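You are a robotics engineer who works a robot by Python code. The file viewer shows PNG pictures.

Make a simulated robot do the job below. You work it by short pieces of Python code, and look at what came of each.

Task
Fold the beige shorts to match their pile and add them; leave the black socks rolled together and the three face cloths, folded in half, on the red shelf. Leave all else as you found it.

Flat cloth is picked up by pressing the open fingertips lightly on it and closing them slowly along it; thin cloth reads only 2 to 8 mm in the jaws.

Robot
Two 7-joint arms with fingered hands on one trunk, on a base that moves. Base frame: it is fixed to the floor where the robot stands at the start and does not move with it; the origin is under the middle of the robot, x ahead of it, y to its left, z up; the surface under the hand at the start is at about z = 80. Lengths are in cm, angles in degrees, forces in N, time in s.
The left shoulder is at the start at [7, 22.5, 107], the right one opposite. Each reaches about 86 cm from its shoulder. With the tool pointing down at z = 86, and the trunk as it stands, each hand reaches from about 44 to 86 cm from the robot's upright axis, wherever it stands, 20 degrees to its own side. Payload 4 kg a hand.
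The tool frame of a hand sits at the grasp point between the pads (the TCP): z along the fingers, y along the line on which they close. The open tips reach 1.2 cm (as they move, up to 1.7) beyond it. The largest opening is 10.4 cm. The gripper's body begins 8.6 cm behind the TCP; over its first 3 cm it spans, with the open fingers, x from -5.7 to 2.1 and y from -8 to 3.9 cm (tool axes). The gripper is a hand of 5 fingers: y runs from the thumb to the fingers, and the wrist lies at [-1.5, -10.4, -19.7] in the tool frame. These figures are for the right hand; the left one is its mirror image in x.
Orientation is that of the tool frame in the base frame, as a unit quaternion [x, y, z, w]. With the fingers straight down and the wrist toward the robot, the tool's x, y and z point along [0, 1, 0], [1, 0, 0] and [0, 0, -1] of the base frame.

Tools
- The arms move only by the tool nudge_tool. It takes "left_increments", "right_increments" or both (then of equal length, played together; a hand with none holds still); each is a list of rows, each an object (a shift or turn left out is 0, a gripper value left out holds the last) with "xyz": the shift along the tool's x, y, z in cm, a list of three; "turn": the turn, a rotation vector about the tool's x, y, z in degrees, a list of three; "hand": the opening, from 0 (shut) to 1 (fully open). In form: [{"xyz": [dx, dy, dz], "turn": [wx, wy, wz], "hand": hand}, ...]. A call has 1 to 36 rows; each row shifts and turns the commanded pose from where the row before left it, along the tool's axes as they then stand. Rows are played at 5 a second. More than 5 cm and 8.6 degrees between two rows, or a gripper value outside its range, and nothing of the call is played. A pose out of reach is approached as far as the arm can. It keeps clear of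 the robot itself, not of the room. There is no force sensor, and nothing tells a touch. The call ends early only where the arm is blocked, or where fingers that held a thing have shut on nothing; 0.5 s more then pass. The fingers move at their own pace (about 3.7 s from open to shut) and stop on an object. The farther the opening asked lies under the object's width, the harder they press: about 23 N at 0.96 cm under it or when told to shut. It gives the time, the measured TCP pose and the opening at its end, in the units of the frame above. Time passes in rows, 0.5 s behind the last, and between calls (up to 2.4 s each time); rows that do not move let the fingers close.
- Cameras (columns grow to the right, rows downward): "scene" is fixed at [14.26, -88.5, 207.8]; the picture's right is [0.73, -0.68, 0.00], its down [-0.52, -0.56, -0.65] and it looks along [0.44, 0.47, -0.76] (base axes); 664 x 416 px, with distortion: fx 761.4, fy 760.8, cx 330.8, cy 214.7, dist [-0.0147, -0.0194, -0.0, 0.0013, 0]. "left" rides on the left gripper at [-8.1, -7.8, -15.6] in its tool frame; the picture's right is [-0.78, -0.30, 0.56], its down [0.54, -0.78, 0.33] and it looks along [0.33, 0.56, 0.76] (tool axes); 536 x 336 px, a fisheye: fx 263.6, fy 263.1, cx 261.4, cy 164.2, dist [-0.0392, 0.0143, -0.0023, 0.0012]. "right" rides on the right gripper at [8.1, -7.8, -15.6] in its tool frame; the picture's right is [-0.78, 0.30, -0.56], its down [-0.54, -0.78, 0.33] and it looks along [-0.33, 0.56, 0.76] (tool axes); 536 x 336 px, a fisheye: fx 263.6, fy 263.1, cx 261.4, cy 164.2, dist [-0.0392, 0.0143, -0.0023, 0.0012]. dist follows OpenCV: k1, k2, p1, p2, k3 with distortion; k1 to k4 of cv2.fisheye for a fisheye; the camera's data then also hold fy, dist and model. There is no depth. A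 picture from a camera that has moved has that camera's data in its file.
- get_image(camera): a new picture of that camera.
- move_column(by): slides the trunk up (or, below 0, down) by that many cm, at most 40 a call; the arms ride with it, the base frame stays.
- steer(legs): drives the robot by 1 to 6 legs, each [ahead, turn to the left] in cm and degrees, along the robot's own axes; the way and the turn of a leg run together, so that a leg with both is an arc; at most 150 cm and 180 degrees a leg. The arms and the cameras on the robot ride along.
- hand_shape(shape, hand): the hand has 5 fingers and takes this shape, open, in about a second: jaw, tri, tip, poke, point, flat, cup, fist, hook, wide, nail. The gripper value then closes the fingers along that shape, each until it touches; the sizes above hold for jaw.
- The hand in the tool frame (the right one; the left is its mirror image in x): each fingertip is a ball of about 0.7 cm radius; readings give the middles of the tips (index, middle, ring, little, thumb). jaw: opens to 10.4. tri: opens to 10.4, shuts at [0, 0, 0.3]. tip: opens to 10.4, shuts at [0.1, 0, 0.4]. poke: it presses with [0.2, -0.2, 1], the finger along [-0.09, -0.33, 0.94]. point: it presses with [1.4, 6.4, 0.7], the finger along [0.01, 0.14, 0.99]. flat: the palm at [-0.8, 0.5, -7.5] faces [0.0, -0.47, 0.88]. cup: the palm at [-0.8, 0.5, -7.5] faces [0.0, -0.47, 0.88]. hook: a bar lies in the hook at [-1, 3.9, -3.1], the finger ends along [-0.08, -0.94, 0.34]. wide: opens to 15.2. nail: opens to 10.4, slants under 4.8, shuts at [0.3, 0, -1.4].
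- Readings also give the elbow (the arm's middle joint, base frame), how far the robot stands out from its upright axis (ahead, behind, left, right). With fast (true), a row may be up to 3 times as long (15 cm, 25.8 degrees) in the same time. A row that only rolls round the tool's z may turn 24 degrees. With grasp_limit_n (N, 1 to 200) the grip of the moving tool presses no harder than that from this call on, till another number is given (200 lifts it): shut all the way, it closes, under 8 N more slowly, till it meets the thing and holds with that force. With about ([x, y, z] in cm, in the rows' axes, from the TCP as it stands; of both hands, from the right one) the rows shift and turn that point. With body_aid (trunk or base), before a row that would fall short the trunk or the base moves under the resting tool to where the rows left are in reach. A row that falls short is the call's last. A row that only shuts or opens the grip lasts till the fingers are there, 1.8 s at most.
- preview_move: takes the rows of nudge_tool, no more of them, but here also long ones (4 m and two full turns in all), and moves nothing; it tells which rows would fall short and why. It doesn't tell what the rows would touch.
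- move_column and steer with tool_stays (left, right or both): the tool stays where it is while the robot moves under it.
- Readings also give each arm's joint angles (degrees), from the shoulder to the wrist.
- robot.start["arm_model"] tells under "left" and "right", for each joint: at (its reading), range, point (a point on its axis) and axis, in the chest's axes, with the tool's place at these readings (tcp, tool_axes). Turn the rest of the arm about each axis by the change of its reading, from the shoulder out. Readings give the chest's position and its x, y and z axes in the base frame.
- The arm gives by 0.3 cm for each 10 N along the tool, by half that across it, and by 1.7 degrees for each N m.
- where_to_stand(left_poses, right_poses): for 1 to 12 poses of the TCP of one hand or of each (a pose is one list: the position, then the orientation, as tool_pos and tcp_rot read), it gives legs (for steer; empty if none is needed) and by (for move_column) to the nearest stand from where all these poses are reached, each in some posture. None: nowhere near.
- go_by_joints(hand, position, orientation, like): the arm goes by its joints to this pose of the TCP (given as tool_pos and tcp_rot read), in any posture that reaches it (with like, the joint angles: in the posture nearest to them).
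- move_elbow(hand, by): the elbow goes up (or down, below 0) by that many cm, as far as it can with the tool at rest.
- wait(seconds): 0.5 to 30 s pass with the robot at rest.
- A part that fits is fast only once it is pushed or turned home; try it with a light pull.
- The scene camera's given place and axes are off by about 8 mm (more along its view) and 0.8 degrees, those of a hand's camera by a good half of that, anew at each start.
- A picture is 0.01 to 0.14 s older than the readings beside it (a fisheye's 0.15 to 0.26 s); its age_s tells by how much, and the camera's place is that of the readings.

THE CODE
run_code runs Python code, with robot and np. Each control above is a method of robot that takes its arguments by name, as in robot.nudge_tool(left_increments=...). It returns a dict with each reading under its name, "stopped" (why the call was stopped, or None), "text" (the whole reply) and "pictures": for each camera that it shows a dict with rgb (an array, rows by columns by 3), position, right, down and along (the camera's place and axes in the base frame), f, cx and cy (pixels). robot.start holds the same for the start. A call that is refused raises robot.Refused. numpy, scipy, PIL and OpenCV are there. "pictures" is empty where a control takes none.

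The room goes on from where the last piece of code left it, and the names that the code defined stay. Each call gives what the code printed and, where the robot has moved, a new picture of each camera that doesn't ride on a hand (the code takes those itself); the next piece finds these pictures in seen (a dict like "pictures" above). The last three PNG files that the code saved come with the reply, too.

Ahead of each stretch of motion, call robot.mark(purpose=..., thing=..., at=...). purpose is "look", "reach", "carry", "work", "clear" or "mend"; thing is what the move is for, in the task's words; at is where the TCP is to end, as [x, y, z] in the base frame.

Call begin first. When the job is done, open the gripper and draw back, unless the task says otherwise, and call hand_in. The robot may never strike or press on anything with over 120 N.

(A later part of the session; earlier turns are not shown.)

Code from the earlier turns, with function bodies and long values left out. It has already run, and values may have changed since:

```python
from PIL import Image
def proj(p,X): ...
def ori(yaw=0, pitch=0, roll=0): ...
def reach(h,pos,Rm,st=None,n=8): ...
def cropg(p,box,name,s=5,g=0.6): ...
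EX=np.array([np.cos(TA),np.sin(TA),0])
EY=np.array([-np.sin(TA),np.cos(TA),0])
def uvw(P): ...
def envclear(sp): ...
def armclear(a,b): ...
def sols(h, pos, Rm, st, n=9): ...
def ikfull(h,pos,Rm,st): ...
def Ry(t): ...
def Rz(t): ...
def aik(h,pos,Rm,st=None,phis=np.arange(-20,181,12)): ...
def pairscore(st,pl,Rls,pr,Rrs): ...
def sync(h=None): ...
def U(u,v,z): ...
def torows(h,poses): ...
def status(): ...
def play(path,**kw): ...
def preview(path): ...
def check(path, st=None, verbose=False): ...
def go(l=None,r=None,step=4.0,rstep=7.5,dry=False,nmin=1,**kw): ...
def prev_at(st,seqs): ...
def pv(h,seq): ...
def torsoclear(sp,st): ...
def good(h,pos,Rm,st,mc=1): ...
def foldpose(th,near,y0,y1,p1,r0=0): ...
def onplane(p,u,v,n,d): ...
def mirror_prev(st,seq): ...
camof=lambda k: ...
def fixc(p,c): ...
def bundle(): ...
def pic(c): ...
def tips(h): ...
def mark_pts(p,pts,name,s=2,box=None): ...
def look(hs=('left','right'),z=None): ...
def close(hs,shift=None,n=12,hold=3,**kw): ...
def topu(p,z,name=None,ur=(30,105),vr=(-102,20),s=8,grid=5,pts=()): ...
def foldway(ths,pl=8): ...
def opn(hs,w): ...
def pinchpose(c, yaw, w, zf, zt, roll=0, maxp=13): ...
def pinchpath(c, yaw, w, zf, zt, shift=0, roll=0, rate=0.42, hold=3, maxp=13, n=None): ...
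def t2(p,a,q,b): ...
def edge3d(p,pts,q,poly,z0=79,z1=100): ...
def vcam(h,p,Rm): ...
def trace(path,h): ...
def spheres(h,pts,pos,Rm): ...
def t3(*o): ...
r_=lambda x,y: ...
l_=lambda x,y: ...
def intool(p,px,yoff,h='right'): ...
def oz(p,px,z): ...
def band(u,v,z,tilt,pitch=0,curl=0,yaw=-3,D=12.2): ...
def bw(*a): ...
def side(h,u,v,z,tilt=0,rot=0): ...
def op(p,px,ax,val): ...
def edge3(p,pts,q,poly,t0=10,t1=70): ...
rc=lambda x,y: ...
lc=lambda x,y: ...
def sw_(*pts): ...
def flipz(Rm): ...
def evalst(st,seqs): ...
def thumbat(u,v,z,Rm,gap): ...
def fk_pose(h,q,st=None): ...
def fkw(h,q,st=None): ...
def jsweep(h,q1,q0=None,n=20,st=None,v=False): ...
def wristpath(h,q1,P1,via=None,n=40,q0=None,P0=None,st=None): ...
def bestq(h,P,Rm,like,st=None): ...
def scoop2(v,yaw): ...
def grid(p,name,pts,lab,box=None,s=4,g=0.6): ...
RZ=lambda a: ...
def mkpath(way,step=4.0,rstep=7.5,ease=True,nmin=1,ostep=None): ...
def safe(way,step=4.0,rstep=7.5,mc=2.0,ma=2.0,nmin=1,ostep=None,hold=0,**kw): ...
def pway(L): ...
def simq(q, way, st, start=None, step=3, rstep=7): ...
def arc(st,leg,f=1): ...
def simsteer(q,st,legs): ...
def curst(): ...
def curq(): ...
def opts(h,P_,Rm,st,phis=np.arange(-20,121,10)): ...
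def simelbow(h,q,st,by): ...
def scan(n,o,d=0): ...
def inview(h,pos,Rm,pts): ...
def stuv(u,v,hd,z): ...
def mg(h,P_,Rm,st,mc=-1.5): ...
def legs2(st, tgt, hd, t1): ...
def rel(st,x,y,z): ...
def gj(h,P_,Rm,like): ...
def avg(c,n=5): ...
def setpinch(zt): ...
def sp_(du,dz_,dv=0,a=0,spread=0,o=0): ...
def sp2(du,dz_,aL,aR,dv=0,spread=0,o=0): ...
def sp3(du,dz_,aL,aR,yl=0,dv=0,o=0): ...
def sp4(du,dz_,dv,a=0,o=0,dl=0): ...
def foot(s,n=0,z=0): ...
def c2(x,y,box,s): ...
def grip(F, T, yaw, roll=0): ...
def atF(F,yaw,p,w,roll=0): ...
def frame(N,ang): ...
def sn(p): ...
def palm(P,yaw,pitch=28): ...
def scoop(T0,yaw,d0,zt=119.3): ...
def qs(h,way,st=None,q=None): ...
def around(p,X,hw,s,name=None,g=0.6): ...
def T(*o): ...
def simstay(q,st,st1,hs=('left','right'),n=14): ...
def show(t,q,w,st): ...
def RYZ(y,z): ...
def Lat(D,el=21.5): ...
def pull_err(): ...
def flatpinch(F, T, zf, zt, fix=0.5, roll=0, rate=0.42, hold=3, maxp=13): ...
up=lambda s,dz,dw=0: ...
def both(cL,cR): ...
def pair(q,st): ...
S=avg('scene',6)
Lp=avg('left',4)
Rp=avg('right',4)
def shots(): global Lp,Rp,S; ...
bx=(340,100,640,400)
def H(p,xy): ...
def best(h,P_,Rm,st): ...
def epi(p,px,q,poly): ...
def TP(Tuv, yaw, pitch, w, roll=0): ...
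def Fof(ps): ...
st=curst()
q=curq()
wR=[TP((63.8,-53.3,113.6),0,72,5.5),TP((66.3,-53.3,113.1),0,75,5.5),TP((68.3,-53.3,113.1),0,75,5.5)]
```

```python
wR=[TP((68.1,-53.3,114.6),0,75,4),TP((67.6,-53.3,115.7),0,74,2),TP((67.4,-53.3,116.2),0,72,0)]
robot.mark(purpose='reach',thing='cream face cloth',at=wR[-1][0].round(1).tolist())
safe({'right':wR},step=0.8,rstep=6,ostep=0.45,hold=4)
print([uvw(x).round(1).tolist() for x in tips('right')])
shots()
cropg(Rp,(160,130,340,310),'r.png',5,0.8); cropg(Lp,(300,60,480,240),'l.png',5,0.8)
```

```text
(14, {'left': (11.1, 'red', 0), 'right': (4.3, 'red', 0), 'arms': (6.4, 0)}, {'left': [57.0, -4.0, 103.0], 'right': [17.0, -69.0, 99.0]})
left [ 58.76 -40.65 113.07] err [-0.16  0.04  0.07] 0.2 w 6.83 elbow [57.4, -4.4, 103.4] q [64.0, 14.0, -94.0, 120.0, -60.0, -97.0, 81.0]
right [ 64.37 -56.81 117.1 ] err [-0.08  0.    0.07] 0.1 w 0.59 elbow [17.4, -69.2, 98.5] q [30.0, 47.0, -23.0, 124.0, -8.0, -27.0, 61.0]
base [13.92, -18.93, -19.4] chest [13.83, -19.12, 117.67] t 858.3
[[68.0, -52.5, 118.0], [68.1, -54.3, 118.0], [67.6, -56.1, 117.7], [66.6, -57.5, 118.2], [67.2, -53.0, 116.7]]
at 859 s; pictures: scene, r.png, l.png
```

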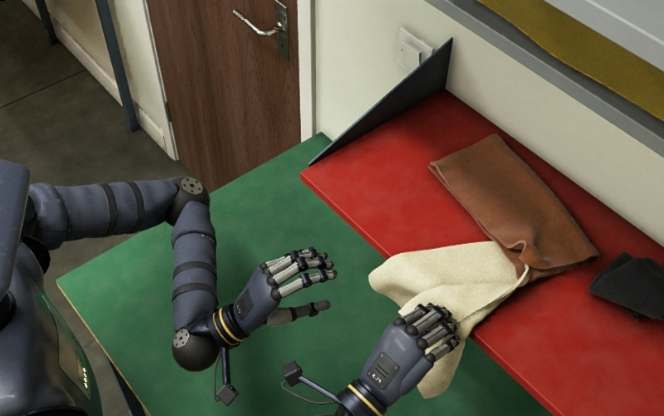

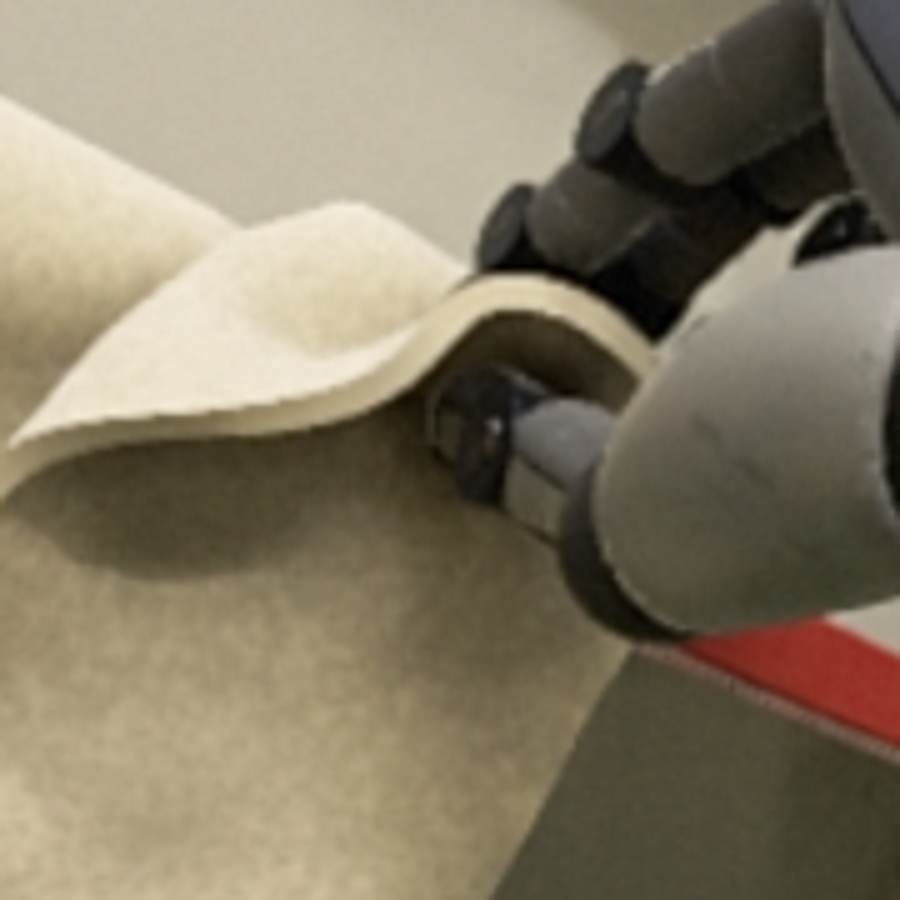

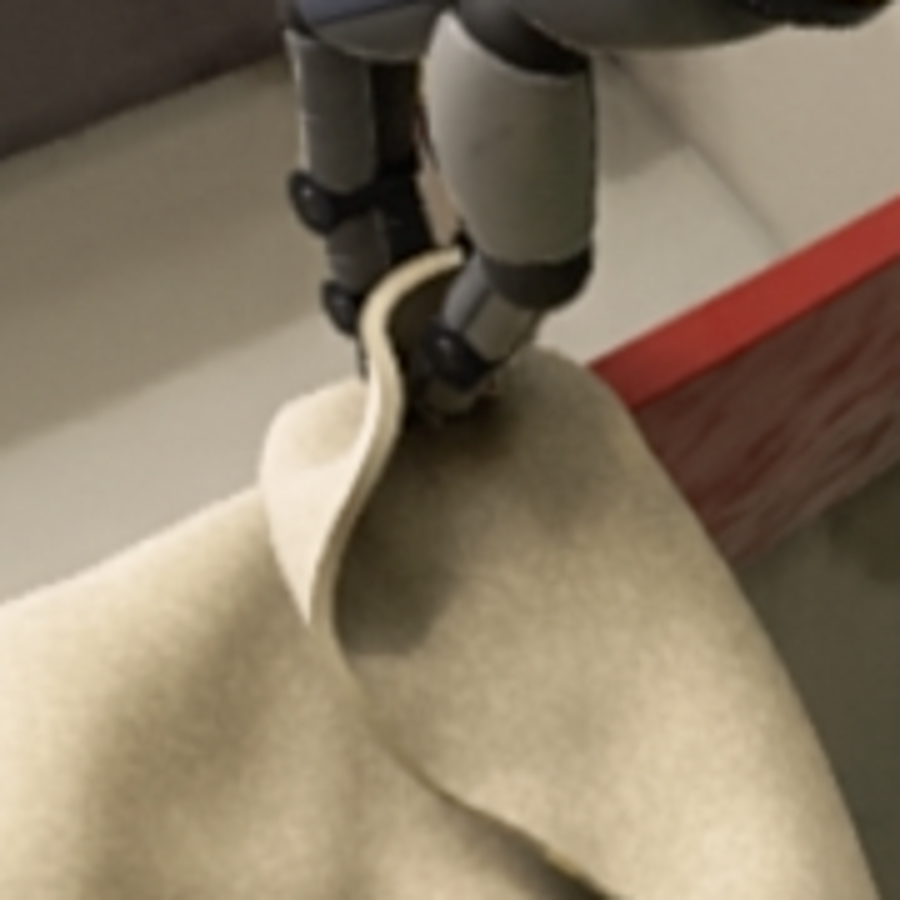

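```python
st=curst(); q=curq()
wR=[(U(68.7,-54.5,120),ori(0,68),None),(U(71,-60,123),ori(-2,62),None),(U(73,-65,123.5),ori(-4,58),None)]
q1,w=simq(q,{'right':wR},st); show('lift',q1,w,st)
robot.mark(purpose='work',thing='cream face cloth',at=wR[-1][0].round(1).tolist())
safe({'right':wR},step=1.5,rstep=5,hold=2,mc=3)
shots()
Image.fromarray(Rp['rgb']).resize((1072,672),Image.BICUBIC).save('r.png')
Image.fromarray(Lp['rgb']).resize((1072,672),Image.BICUBIC).save('l.png')
cropg(S,(340,100,640,400),'s.png',3,0.8)
```

```text
lift {'l': ([64, 14, -94, 120, -60, -97, 81], [58, -1, 103]), 'r': ([68, 61, -48, 101, 36, -27, 42], [23, -73, 113])} {'left': (11.2, 'red', 0), 'left_lim': (18, 0), 'right': (4.4, 'sideshelf', 6), 'right_lim': (21, 0), 'arms': (7.5, 0)}
(12, {'left': (11.1, 'red', 0), 'right': (4.5, 'sideshelf', 11), 'arms': (7.2, 0)}, {'left': [57.0, -4.0, 103.0], 'right': [19.0, -75.0, 112.0]})
left [ 58.76 -40.65 113.07] err [-0.16  0.04  0.07] 0.2 w 6.83 elbow [57.4, -4.4, 103.4] q [64.0, 14.0, -94.0, 120.0, -60.0, -97.0, 81.0]
right [ 69.23 -68.82 123.65] err [-0.21 -0.03  0.15] 0.5 w 0.27 elbow [19.2, -74.7, 112.4] q [68.0, 61.0, -47.0, 102.0, 35.0, -27.0, 43.0]
base [13.92, -18.93, -19.4] chest [13.83, -19.12, 117.71] t 861.6
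at 863 s; pictures: scene, r.png, l.png, s.png
```

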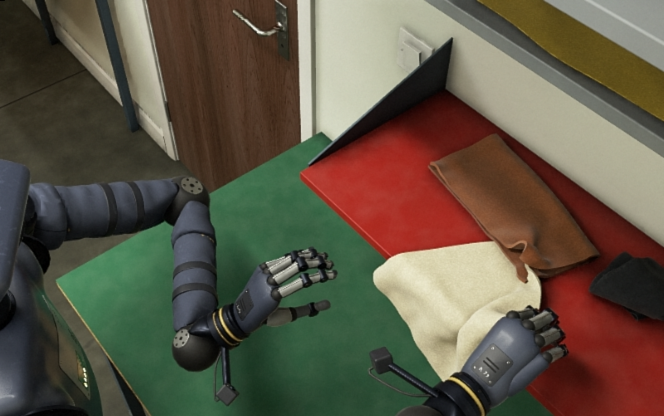

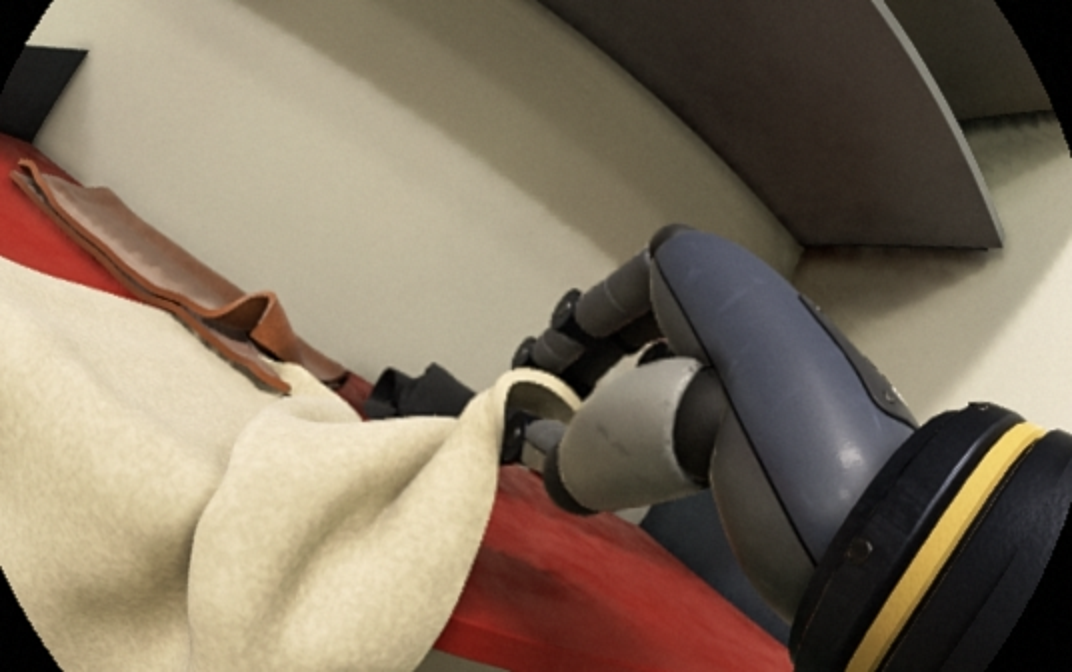

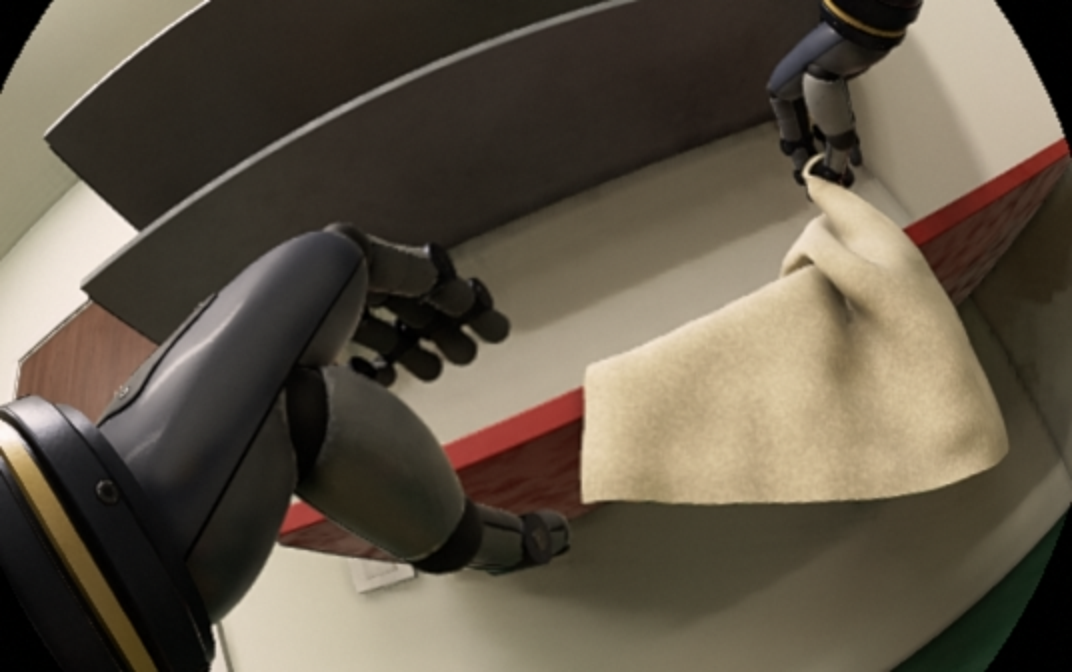

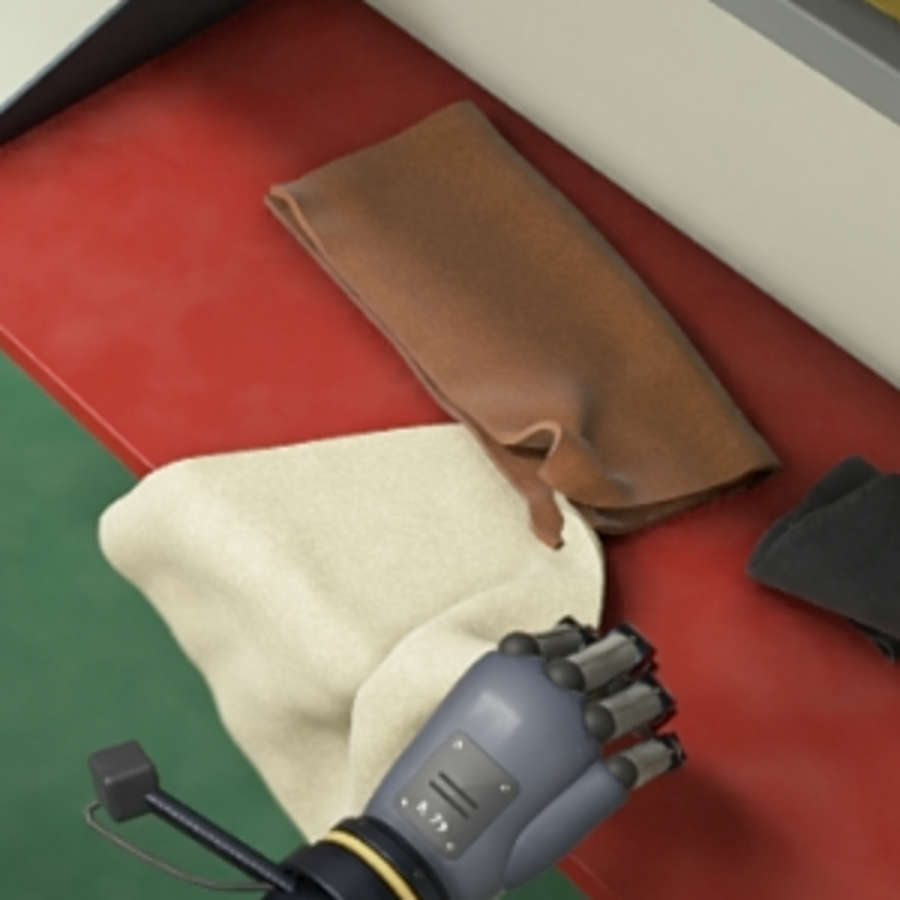

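```python
for xy in [(100,530),(102,550),(112,565)]: print(xy,T((S,xy,bx,3),H(Lp,(584,501))))
print('edge top',T((S,(175,462),bx,3),H(Lp,(588,366))))
for u_ in (68,69,70): print(u_,op(Lp,(584,501),0,u_),op(Lp,(650,502),0,u_),op(Lp,(584,430),0,u_))
print('B2',T((S,(560,548),bx,3),H(Rp,(289,393))))
print('pierce',T((S,(555,492),bx,3),H(Rp,(275,368))))
topu(S,117.8,'t.png',(55,105),(-85,-15),12)
cropg(S,(360,230,440,330),'s.png',9,1.3)
```

```text
(100, 530) (array([ 69.5, -38.8, 110.6]), [0.25, 0.25])
(102, 550) (array([ 68.9, -39.2, 110.4]), [0.68, 0.68])
(112, 565) (array([ 68.7, -39.6, 110.2]), [1.14, 1.14])
edge top (array([ 71.1, -41.9, 118.1]), [0.18, 0.18])
68 [ 68.  -38.6 110.5] [ 68.  -41.4 109.2] [ 68.  -39.9 113.8]
69 [ 69.  -38.6 110.7] [ 69.  -41.5 109.3] [ 69.  -40.  114.1]
70 [ 70.  -38.5 110.9] [ 70.  -41.6 109.4] [ 70.  -40.  114.4]
B2 (array([ 81.7, -57.7, 118.1]), [0.03, 0.03])
pierce (array([ 83.6, -56. , 118.6]), [0.48, 0.48])
at 863 s; pictures: t.png, s.png
```

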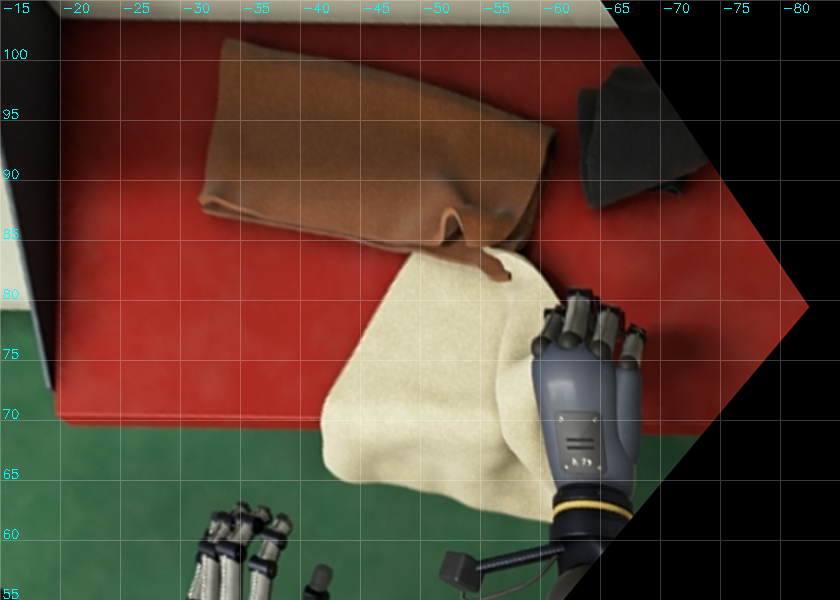

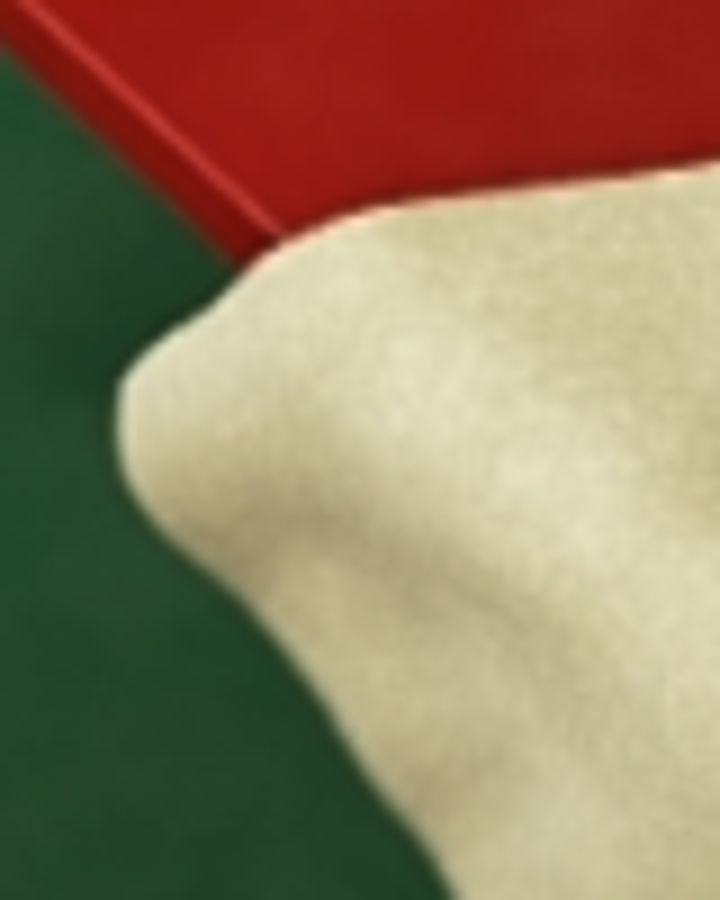

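```python
st=curst(); q=curq()
wL=[TP((66,-39.3,108.6),-22,89,9.3),TP((71.3,-40.3,108.7),-20,91,9.5)]
q1,w=simq(q,{'left':wL},st); show('in',q1,w,st); print([Fof(x) for x in wL])
wL2=[TP((71,-40.4,110.6),-20,91,8),TP((68.8,-40.4,112),-20,90,5.5),TP((66.8,-40.4,113.4),-20,86,2.2),TP((66,-40.4,114.4),-20,84,0)]
q2,w=simq(q1,{'left':wL2},st); show('close',q2,w,st); print([Fof(x) for x in wL2])
robot.mark(purpose='reach',thing='cream face cloth',at=wL[-1][0].round(1).tolist())
safe({'left':wL},step=1.8,rstep=6,ostep=0.55,hold=1,mc=0)
print([uvw(x).round(1).tolist() for x in tips('left')])
shots()
cropg(Lp,(190,110,370,310),'l.png',5,0.8); cropg(S,(330,210,450,330),'s.png',7,1.0)
```

```text
in {'l': ([68, 12, -91, 99, -60, -89, 94], [58, -3, 105]), 'r': ([68, 61, -47, 102, 35, -27, 43], [23, -73, 112])} {'left': (1.7, 'red', 4), 'left_lim': (19, 0), 'right': (4.5, 'sideshelf', 0), 'right_lim': (42, 0), 'arms': (16.9, 2)}
[array([ 66.3, -39.4, 119.4]), array([ 71.3, -40.3, 119.7])]
close {'l': ([67, 9, -89, 109, -54, -95, 82], [58, -4, 105]), 'r': ([68, 61, -47, 102, 35, -27, 43], [23, -73, 112])} {'left': (1.8, 'red', 0), 'left_lim': (20, 3), 'right': (4.5, 'sideshelf', 0), 'right_lim': (42, 0), 'arms': (15.1, 3)}
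[array([ 71. , -40.4, 120.1]), array([ 68.9, -40.4, 119. ]), array([ 67.2, -40.5, 117.1]), array([ 66.3, -40.5, 115.9])]
(9, {'left': (1.7, 'red', 8), 'right': (4.4, 'sideshelf', 0), 'arms': (17.0, 4)}, {'left': [58.0, -6.0, 105.0], 'right': [19.0, -75.0, 112.0]})
left [ 68.6  -43.9  114.29] err [-0.11  0.01  0.07] 0.2 w 9.44 elbow [58.2, -5.7, 105.6] q [68.0, 12.0, -92.0, 99.0, -60.0, -89.0, 94.0]
right [ 69.27 -68.82 123.61] err [-0.17 -0.03  0.11] 0.4 w 0.27 elbow [19.2, -74.7, 112.4] q [68.0, 61.0, -47.0, 102.0, 35.0, -27.0, 43.0]
base [13.92, -18.93, -19.4] chest [13.83, -19.13, 117.7] t 864.9
[[71.0, -40.9, 119.8], [71.5, -39.2, 119.8], [71.6, -37.5, 119.8], [70.2, -35.6, 119.6], [71.2, -40.1, 108.7]]
at 865 s; pictures: scene, l.png, s.png
```

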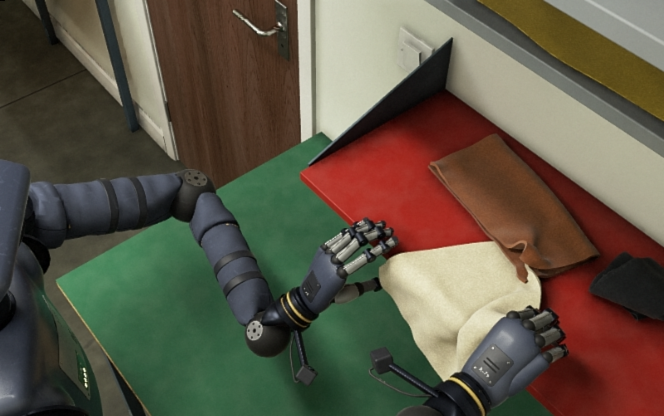

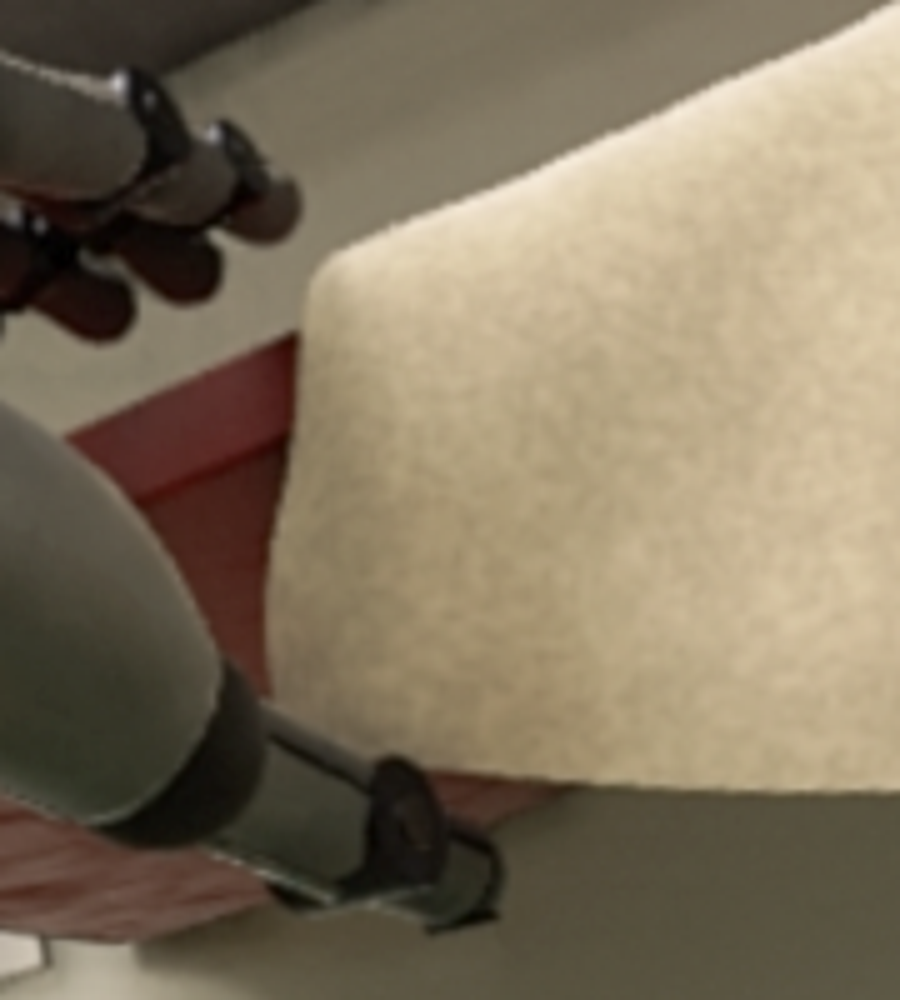

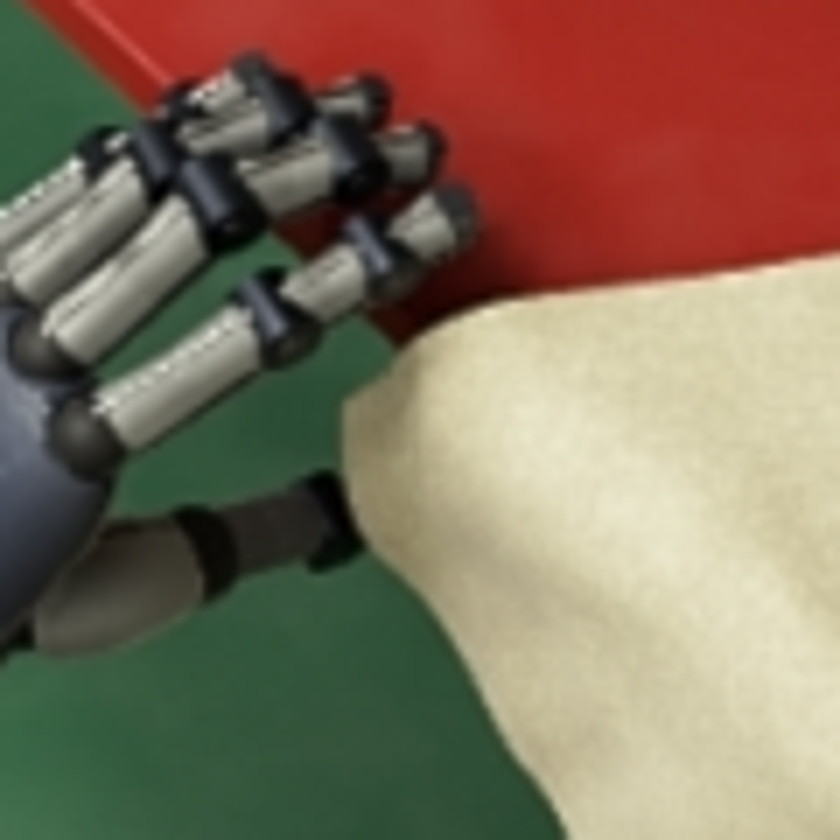

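```python
bl=(190,110,370,310)
for xy in [(275,715),(440,770),(600,787),(880,792)]:
    print(xy,[op(Lp,c2(*xy,bl,5),0,u_).tolist() for u_ in (68,69,70,71,72)])
cropg(Lp,(230,230,320,310),'l.png',10,0.6)
print((proj(Lp,tips('left')[4])-[230,230])*10)
```

```text
(275, 715) [[68.0, -39.5, 110.5], [69.0, -39.2, 110.8], [70.0, -38.9, 111.2], [71.0, -38.5, 111.5], [72.0, -38.2, 111.9]]
(440, 770) [[68.0, -41.1, 109.2], [69.0, -40.9, 109.5], [70.0, -40.7, 109.7], [71.0, -40.5, 110.0], [72.0, -40.3, 110.2]]
(600, 787) [[68.0, -42.6, 108.4], [69.0, -42.5, 108.6], [70.0, -42.4, 108.8], [71.0, -42.3, 109.0], [72.0, -42.2, 109.1]]
(880, 792) [[68.0, -45.2, 107.1], [69.0, -45.3, 107.2], [70.0, -45.4, 107.3], [71.0, -45.5, 107.4], [72.0, -45.6, 107.5]]
[497.40827306 532.52365805]
at 865 s; pictures: l.png
```

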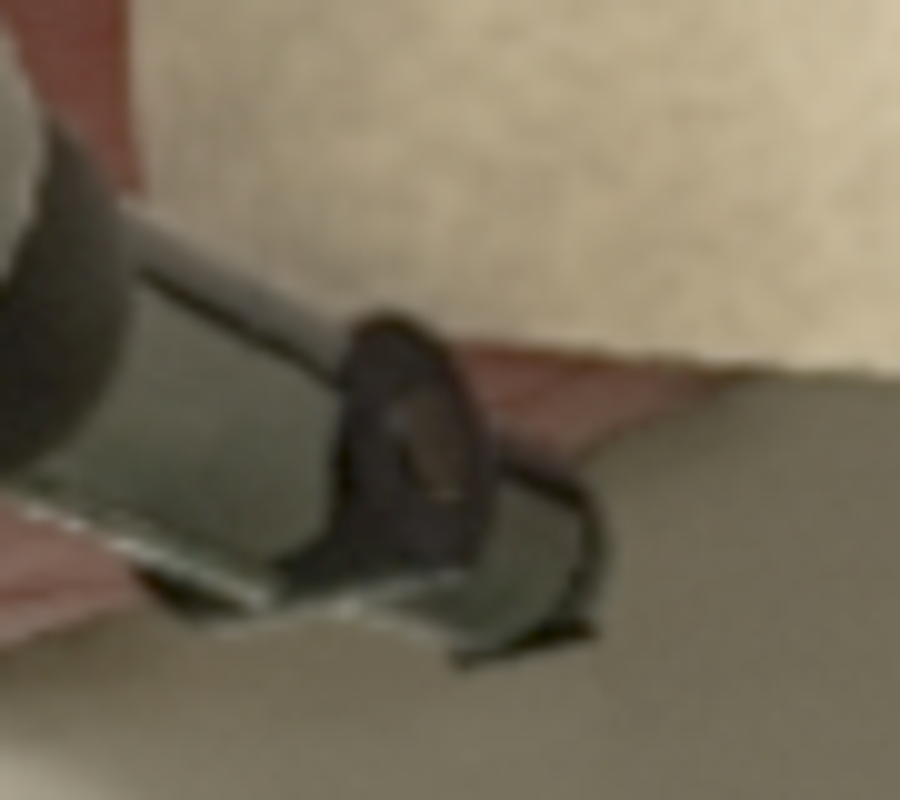

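```python
wL2=[TP((72.1,-40.9,108.6),-20,92,9.5),TP((72,-40.9,109.7),-20,92,8.8),TP((69,-40.7,110.8),-20,92,6.8),TP((66.8,-40.6,112.7),-20,89,3.6),TP((65.8,-40.6,114.3),-20,85,0)]
q2,w=simq(curq(),{'left':wL2},st); show('close',q2,w,st); print([Fof(x) for x in wL2])
robot.mark(purpose='reach',thing='cream face cloth',at=wL2[-1][0].round(1).tolist())
safe({'left':wL2},step=0.8,rstep=6,ostep=0.45,hold=4,mc=0)
print([uvw(x).round(1).tolist() for x in tips('left')])
shots()
cropg(Lp,(190,110,370,310),'l.png',5,0.8); cropg(S,(310,210,450,340),'s.png',7,1.0)
```

```text
close {'l': ([67, 8, -90, 108, -55, -95, 82], [58, -4, 105]), 'r': ([68, 61, -47, 102, 35, -27, 43], [23, -73, 112])} {'left': (1.0, 'red', 0), 'left_lim': (20, 3), 'right': (4.5, 'sideshelf', 0), 'right_lim': (42, 0), 'arms': (14.9, 3)}
[array([ 71.9, -40.8, 119.6]), array([ 71.8, -40.8, 120. ]), array([ 68.9, -40.7, 119.1]), array([ 67. , -40.7, 117.8]), array([ 66.1, -40.7, 115.8])]
(24, {'left': (1.0, 'red', 1), 'right': (4.4, 'sideshelf', 0), 'arms': (15.0, 21)}, {'left': [58.0, -7.0, 105.0], 'right': [19.0, -75.0, 112.0]})
left [ 63.25 -43.98 115.18] err [-0.11 -0.01  0.08] 0.3 w 0.0 elbow [57.4, -7.3, 104.7] q [67.0, 9.0, -89.0, 109.0, -56.0, -94.0, 82.0]
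right [ 69.27 -68.82 123.61] err [-0.17 -0.03  0.11] 0.5 w 0.27 elbow [19.2, -74.7, 112.4] q [68.0, 61.0, -47.0, 102.0, 35.0, -27.0, 43.0]
base [13.92, -18.93, -19.4] chest [13.83, -19.13, 117.71] t 870.8
[[65.9, -41.3, 115.6], [66.3, -39.6, 115.5], [66.4, -37.8, 115.6], [65.7, -36.2, 116.0], [65.6, -40.5, 114.7]]
at 872 s; pictures: scene, l.png, s.png
```

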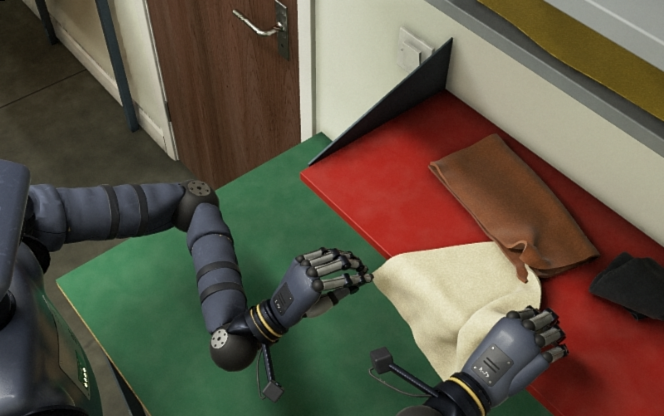

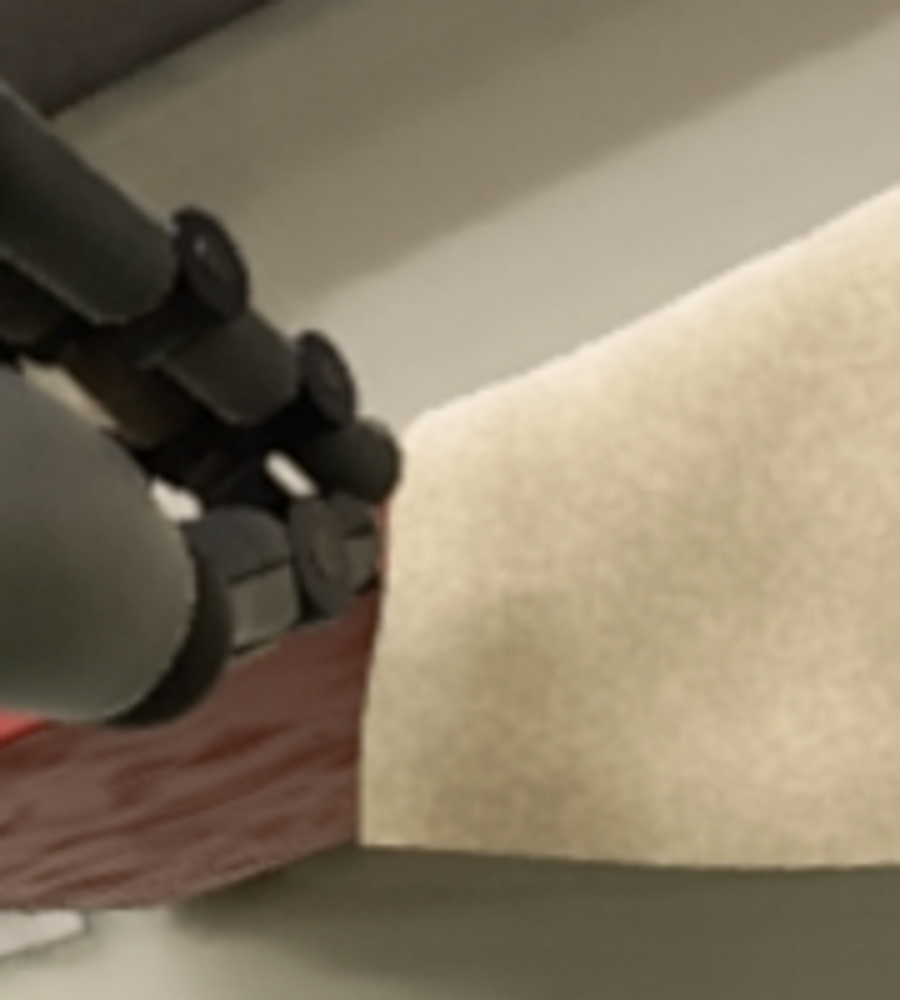

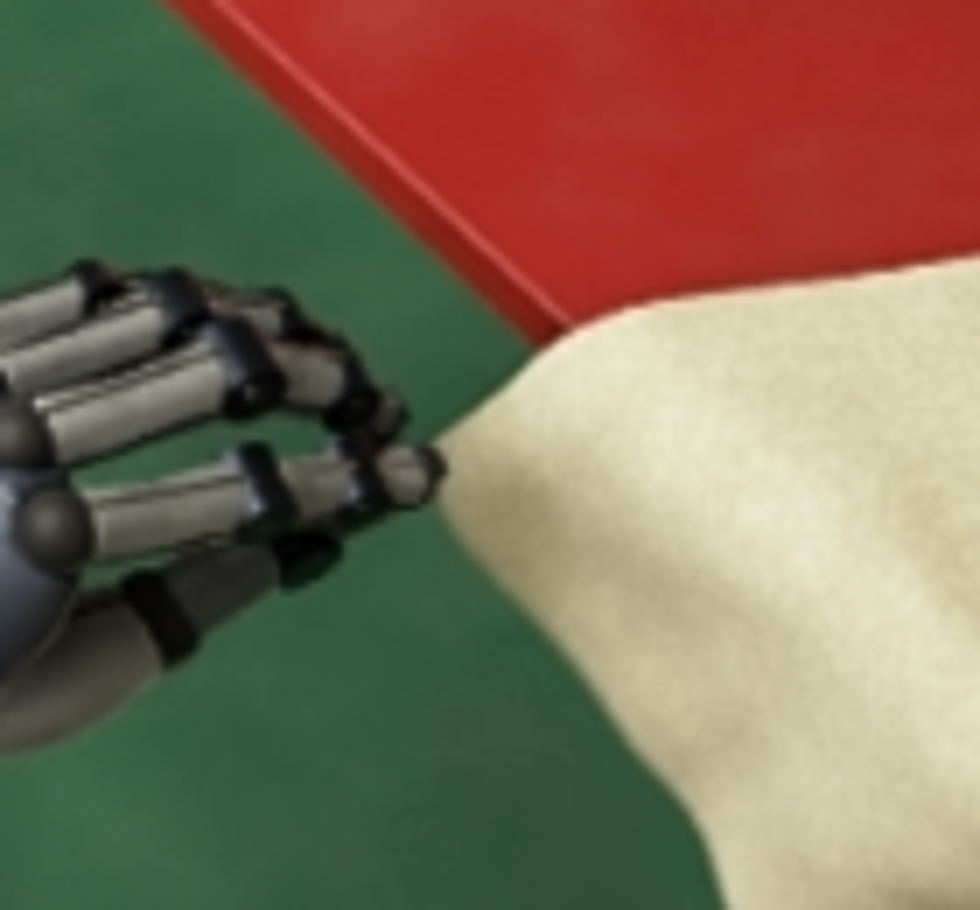

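```python
def uvdir(a): a=np.array(a,float); return a[0]*EX+a[1]*EY+np.array([0,0,a[2]])
def side(yaw,phi,elev=0,h='left'):
    # fingers point along heading yaw (uv frame), raised by elev; the closing line leans by phi from upright toward the robot
    z=np.array([np.cos(np.radians(yaw))*np.cos(np.radians(elev)),np.sin(np.radians(yaw))*np.cos(np.radians(elev)),np.sin(np.radians(elev))])
    upv=np.array([0,0,1.])-z[2]*z; upv/=np.linalg.norm(upv); sd=np.cross(z,upv)*(1 if h=='left' else -1)
    y=np.cos(np.radians(phi))*upv+np.sin(np.radians(phi))*sd
    Y,Z=uvdir(y),uvdir(z); return np.array([np.cross(Y,Z),Y,Z]).T
def TPR(Tuv,Rm,w): return (U(*Tuv)-Rm@np.array([0,-(w/2+0.78),0.27]),Rm,w)
def alltips(ps,h='left'):
    s=-1 if h=='left' else 1; y=ps[2]/2+0.7
    return [uvw(ps[0]+ps[1]@np.array(t)).round(1).tolist() for t in ([0.6*s,y,0.4],[-1.1*s,y,0.4],[-2.75*s,y,0],[-4.25*s,y,-1.5])]
print(Lp['position'],uvw(Lp['position']))
print([op(Lp,c2(362,843,bl,5),0,u_).tolist() for u_ in (68,69,70,71)])
q=curq()
for yaw,phi,el in [(-60,45,0),(-55,35,10),(-50,30,15),(-45,30,20),(-60,30,10)]:
    Rm=side(yaw,phi,el); wL=[TPR((68,-35.5,111),Rm,4.5),TPR((71,-37,111.6),Rm,4.5),TPR((70.9,-41.4,111.8),Rm,4.5)]
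    q1,w=simq(q,{'left':wL},st); show((yaw,phi,el),q1,w,st); print(alltips(wL[-1]), 'wrist',uvw(fkw('left',q1['left'],st)[2][5]).round())
```

```text
[ 45.94067956 -46.34034904 108.34056995] [ 48.34125351 -43.8303228  108.34056995]
[[68.0, -38.7, 110.6], [69.0, -38.4, 110.8], [70.0, -38.2, 110.9], [71.0, -37.9, 111.0]]
(-60, 45, 0) {'l': ([92, 31, -110, 97, -98, -45, 136], [60, 8, 118]), 'r': ([68, 61, -47, 102, 35, -27, 43], [23, -73, 112])} {'left': (0.2, 'red', 11), 'left_lim': (23, 0), 'right': (4.5, 'sideshelf', 0), 'right_lim': (42, 0), 'arms': (15.7, 0)}
[[66.9, -43.8, 115.6], [68.0, -43.2, 116.8], [68.8, -42.3, 118.0], [69.0, -40.5, 119.0]] wrist [ 66. -21. 108.]
(-55, 35, 10) {'l': ([84, 27, -108, 95, -93, -59, 129], [61, 6, 114]), 'r': ([68, 61, -47, 102, 35, -27, 43], [23, -73, 112])} {'left': (1.5, 'red', 10), 'left_lim': (23, 0), 'right': (4.5, 'sideshelf', 0), 'right_lim': (42, 0), 'arms': (15.8, 0)}
[[67.3, -43.1, 116.3], [68.4, -42.2, 117.3], [69.1, -40.9, 118.1], [69.2, -38.9, 118.7]] wrist [ 65. -23. 103.]
(-50, 30, 15) {'l': ([81, 25, -107, 93, -90, -66, 123], [60, 4, 112]), 'r': ([68, 61, -47, 102, 35, -27, 43], [23, -73, 112])} {'left': (2.0, 'red', 8), 'left_lim': (23, 0), 'right': (4.5, 'sideshelf', 0), 'right_lim': (42, 0), 'arms': (16.0, 0)}
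[[67.5, -42.8, 116.5], [68.5, -41.7, 117.4], [69.2, -40.3, 118.1], [69.1, -38.2, 118.4]] wrist [ 63. -25. 101.]
(-45, 30, 20) {'l': ([79, 22, -107, 91, -90, -72, 117], [60, 3, 111]), 'r': ([68, 61, -47, 102, 35, -27, 43], [23, -73, 112])} {'left': (2.6, 'red', 8), 'left_lim': (22, 0), 'right': (4.5, 'sideshelf', 0), 'right_lim': (42, 0), 'arms': (16.0, 0)}
[[67.3, -42.8, 116.4], [68.2, -41.5, 117.2], [68.7, -40.1, 117.9], [68.4, -38.0, 118.1]] wrist [ 62. -26. 100.]
(-60, 30, 10) {'l': ([83, 27, -108, 92, -97, -61, 140], [60, 6, 114]), 'r': ([68, 61, -47, 102, 35, -27, 43], [23, -73, 112])} {'left': (0.8, 'red', 10), 'left_lim': (23, 0), 'right': (4.5, 'sideshelf', 0), 'right_lim': (42, 0), 'arms': (15.9, 0)}
[[67.5, -42.5, 116.6], [68.7, -41.7, 117.5], [69.7, -40.5, 118.2], [70.0, -38.4, 118.7]] wrist [ 66. -23. 103.]
at 872 s; pictures: none, as the robot has not moved
```

```python
Rm=side(-50,30,15)
wL=[TPR((66,-36.5,111.8),side(-35,15,8),3),TPR((69.5,-35.8,111.4),Rm,4.8),TPR((71.5,-37.2,111.5),Rm,5),TPR((71.4,-41.2,111.6),Rm,5)]
q1,w=simq(curq(),{'left':wL},st); show('in',q1,w,st); print(alltips(wL[-1]))
robot.mark(purpose='mend',thing='cream face cloth',at=wL[-1][0].round(1).tolist())
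safe({'left':wL},step=1.5,rstep=6,ostep=0.55,hold=1,mc=0.5)
print([uvw(x).round(1).tolist() for x in tips('left')])
shots()
cropg(Lp,(170,110,370,310),'l.png',5,0.7); cropg(S,(310,190,450,330),'s.png',7,1.0)
```

```text
in {'l': ([81, 25, -107, 93, -91, -66, 124], [60, 5, 112]), 'r': ([68, 61, -47, 102, 35, -27, 43], [23, -73, 112])} {'left': (1.6, 'red', 8), 'left_lim': (23, 0), 'right': (4.5, 'sideshelf', 0), 'right_lim': (42, 0), 'arms': (15.8, 0)}
[[67.7, -42.7, 116.8], [68.7, -41.5, 117.6], [69.4, -40.2, 118.3], [69.4, -38.1, 118.6]]
(15, {'left': (1.6, 'red', 11), 'right': (4.4, 'sideshelf', 0), 'arms': (15.6, 0)}, {'left': [60.0, 1.0, 112.0], 'right': [19.0, -75.0, 112.0]})
left [ 67.07 -45.12 114.32] err [-0.13  0.01  0.05] 0.3 w 4.8 elbow [60.5, 1.2, 112.3] q [81.0, 25.0, -107.0, 93.0, -91.0, -67.0, 124.0]
right [ 69.28 -68.8  123.62] err [-0.16 -0.01  0.12] 0.5 w 0.27 elbow [19.2, -74.7, 112.4] q [68.0, 61.0, -47.0, 102.0, 35.0, -27.0, 43.0]
base [13.92, -18.93, -19.4] chest [13.84, -19.11, 117.73] t 875.4
[[67.6, -42.6, 116.8], [68.6, -41.5, 117.7], [69.3, -40.0, 118.3], [69.4, -38.3, 118.9], [71.3, -41.3, 111.7]]
at 875 s; pictures: scene, l.png, s.png
```

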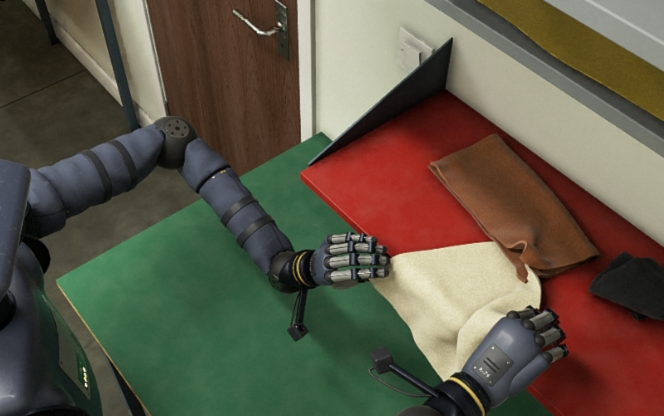

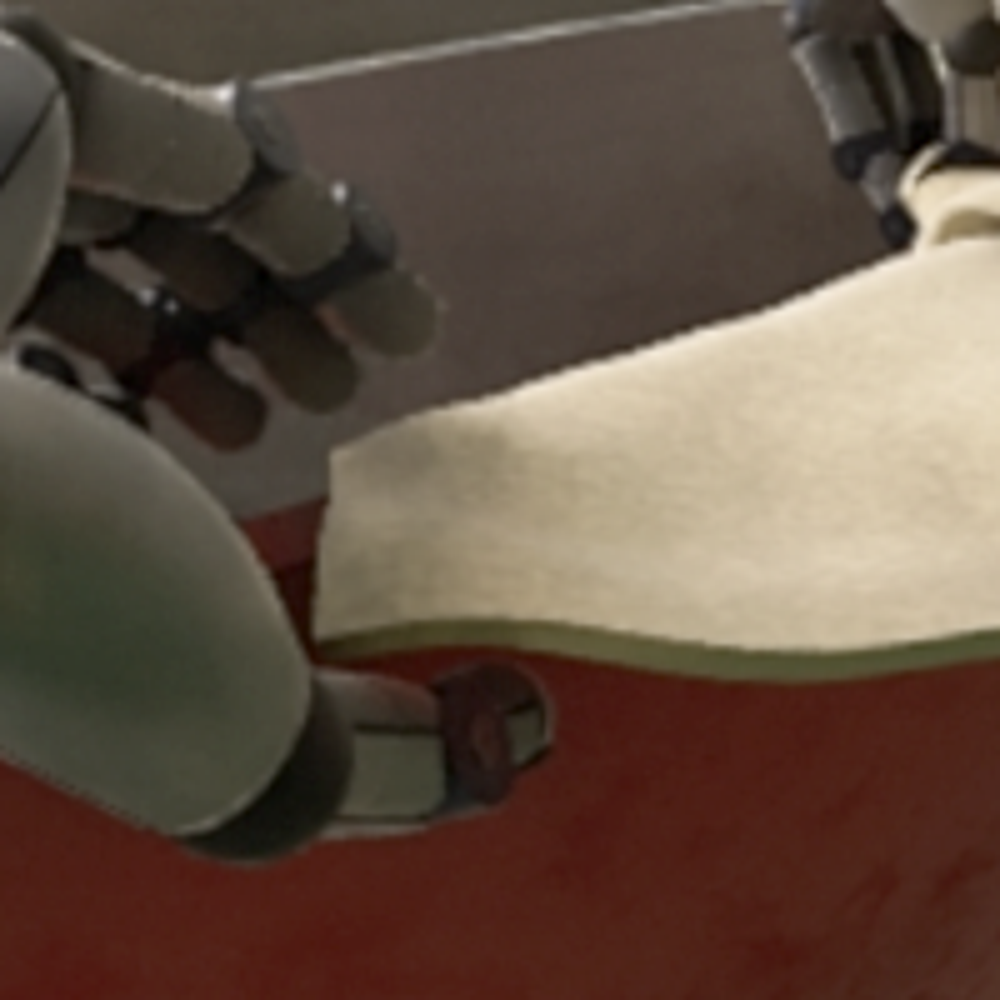

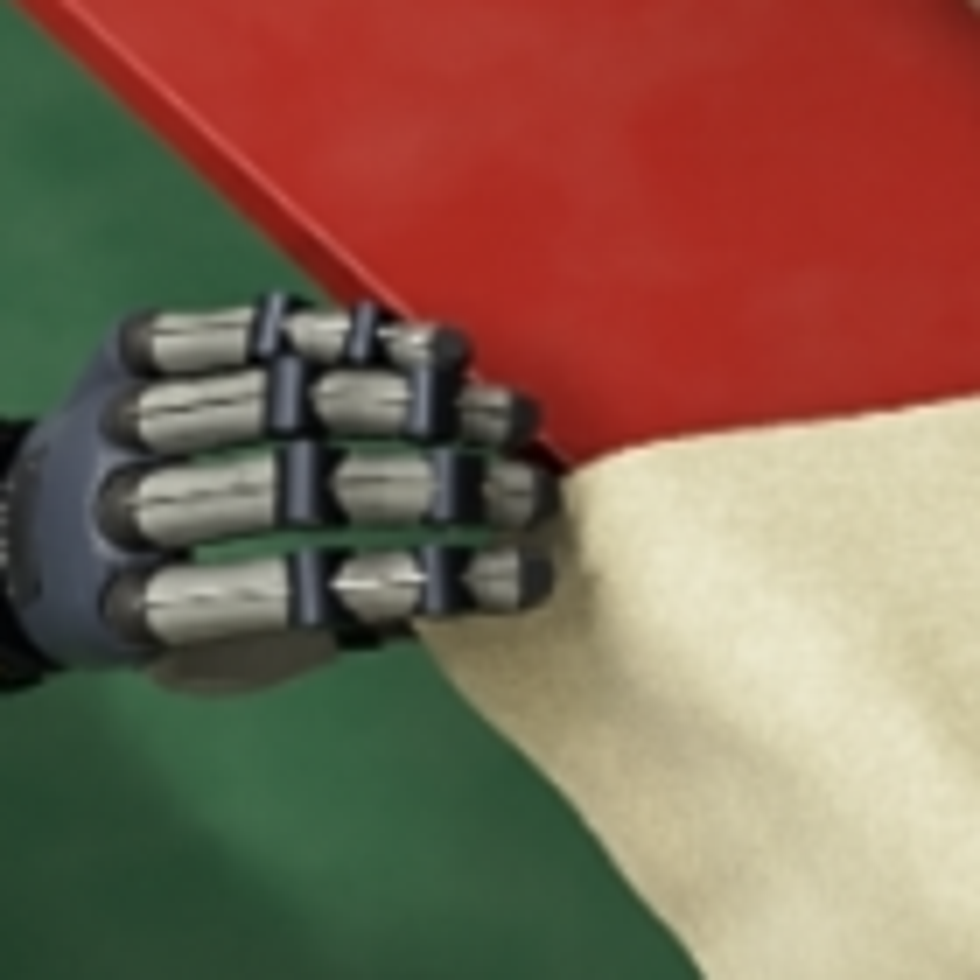

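```python
print([op(Lp,c2(315,645,(170,110),5),2,z_).tolist() for z_ in (110,110.7,111.5)])
wL=[TPR((70.2,-41.3,112),Rm,3.3),TPR((69.1,-41.3,112.5),Rm,1.6),TPR((68.4,-41.3,112.8),Rm,0)]
robot.mark(purpose='reach',thing='cream face cloth',at=wL[-1][0].round(1).tolist())
safe({'left':wL},step=0.8,rstep=6,ostep=0.45,hold=4,mc=0.5)
print([uvw(x).round(1).tolist() for x in tips('left')])
shots()
cropg(Lp,(170,110,370,310),'l.png',5,0.7)
```

```text
[[67.9, -38.2, 110.0], [68.4, -38.4, 110.7], [69.0, -38.7, 111.5]]
(13, {'left': (1.8, 'red', 0), 'right': (4.4, 'sideshelf', 0), 'arms': (18.5, 5)}, {'left': [60.0, 2.0, 112.0], 'right': [19.0, -75.0, 112.0]})
left [ 65.45 -44.75 113.48] err [-0.08  0.02  0.1 ] 0.3 w 0.27 elbow [60.3, 1.6, 111.6] q [80.0, 25.0, -107.0, 96.0, -91.0, -67.0, 121.0]
right [ 69.27 -68.81 123.61] err [-0.17 -0.02  0.11] 0.5 w 0.27 elbow [19.2, -74.7, 112.4] q [68.0, 61.0, -47.0, 102.0, 35.0, -27.0, 43.0]
base [13.92, -18.93, -19.4] chest [13.84, -19.12, 117.73] t 879.3
[[67.0, -42.3, 113.6], [68.2, -40.9, 114.9], [69.2, -39.5, 115.2], [69.2, -37.6, 115.6], [68.0, -41.3, 113.2]]
at 881 s; pictures: scene, l.png
```

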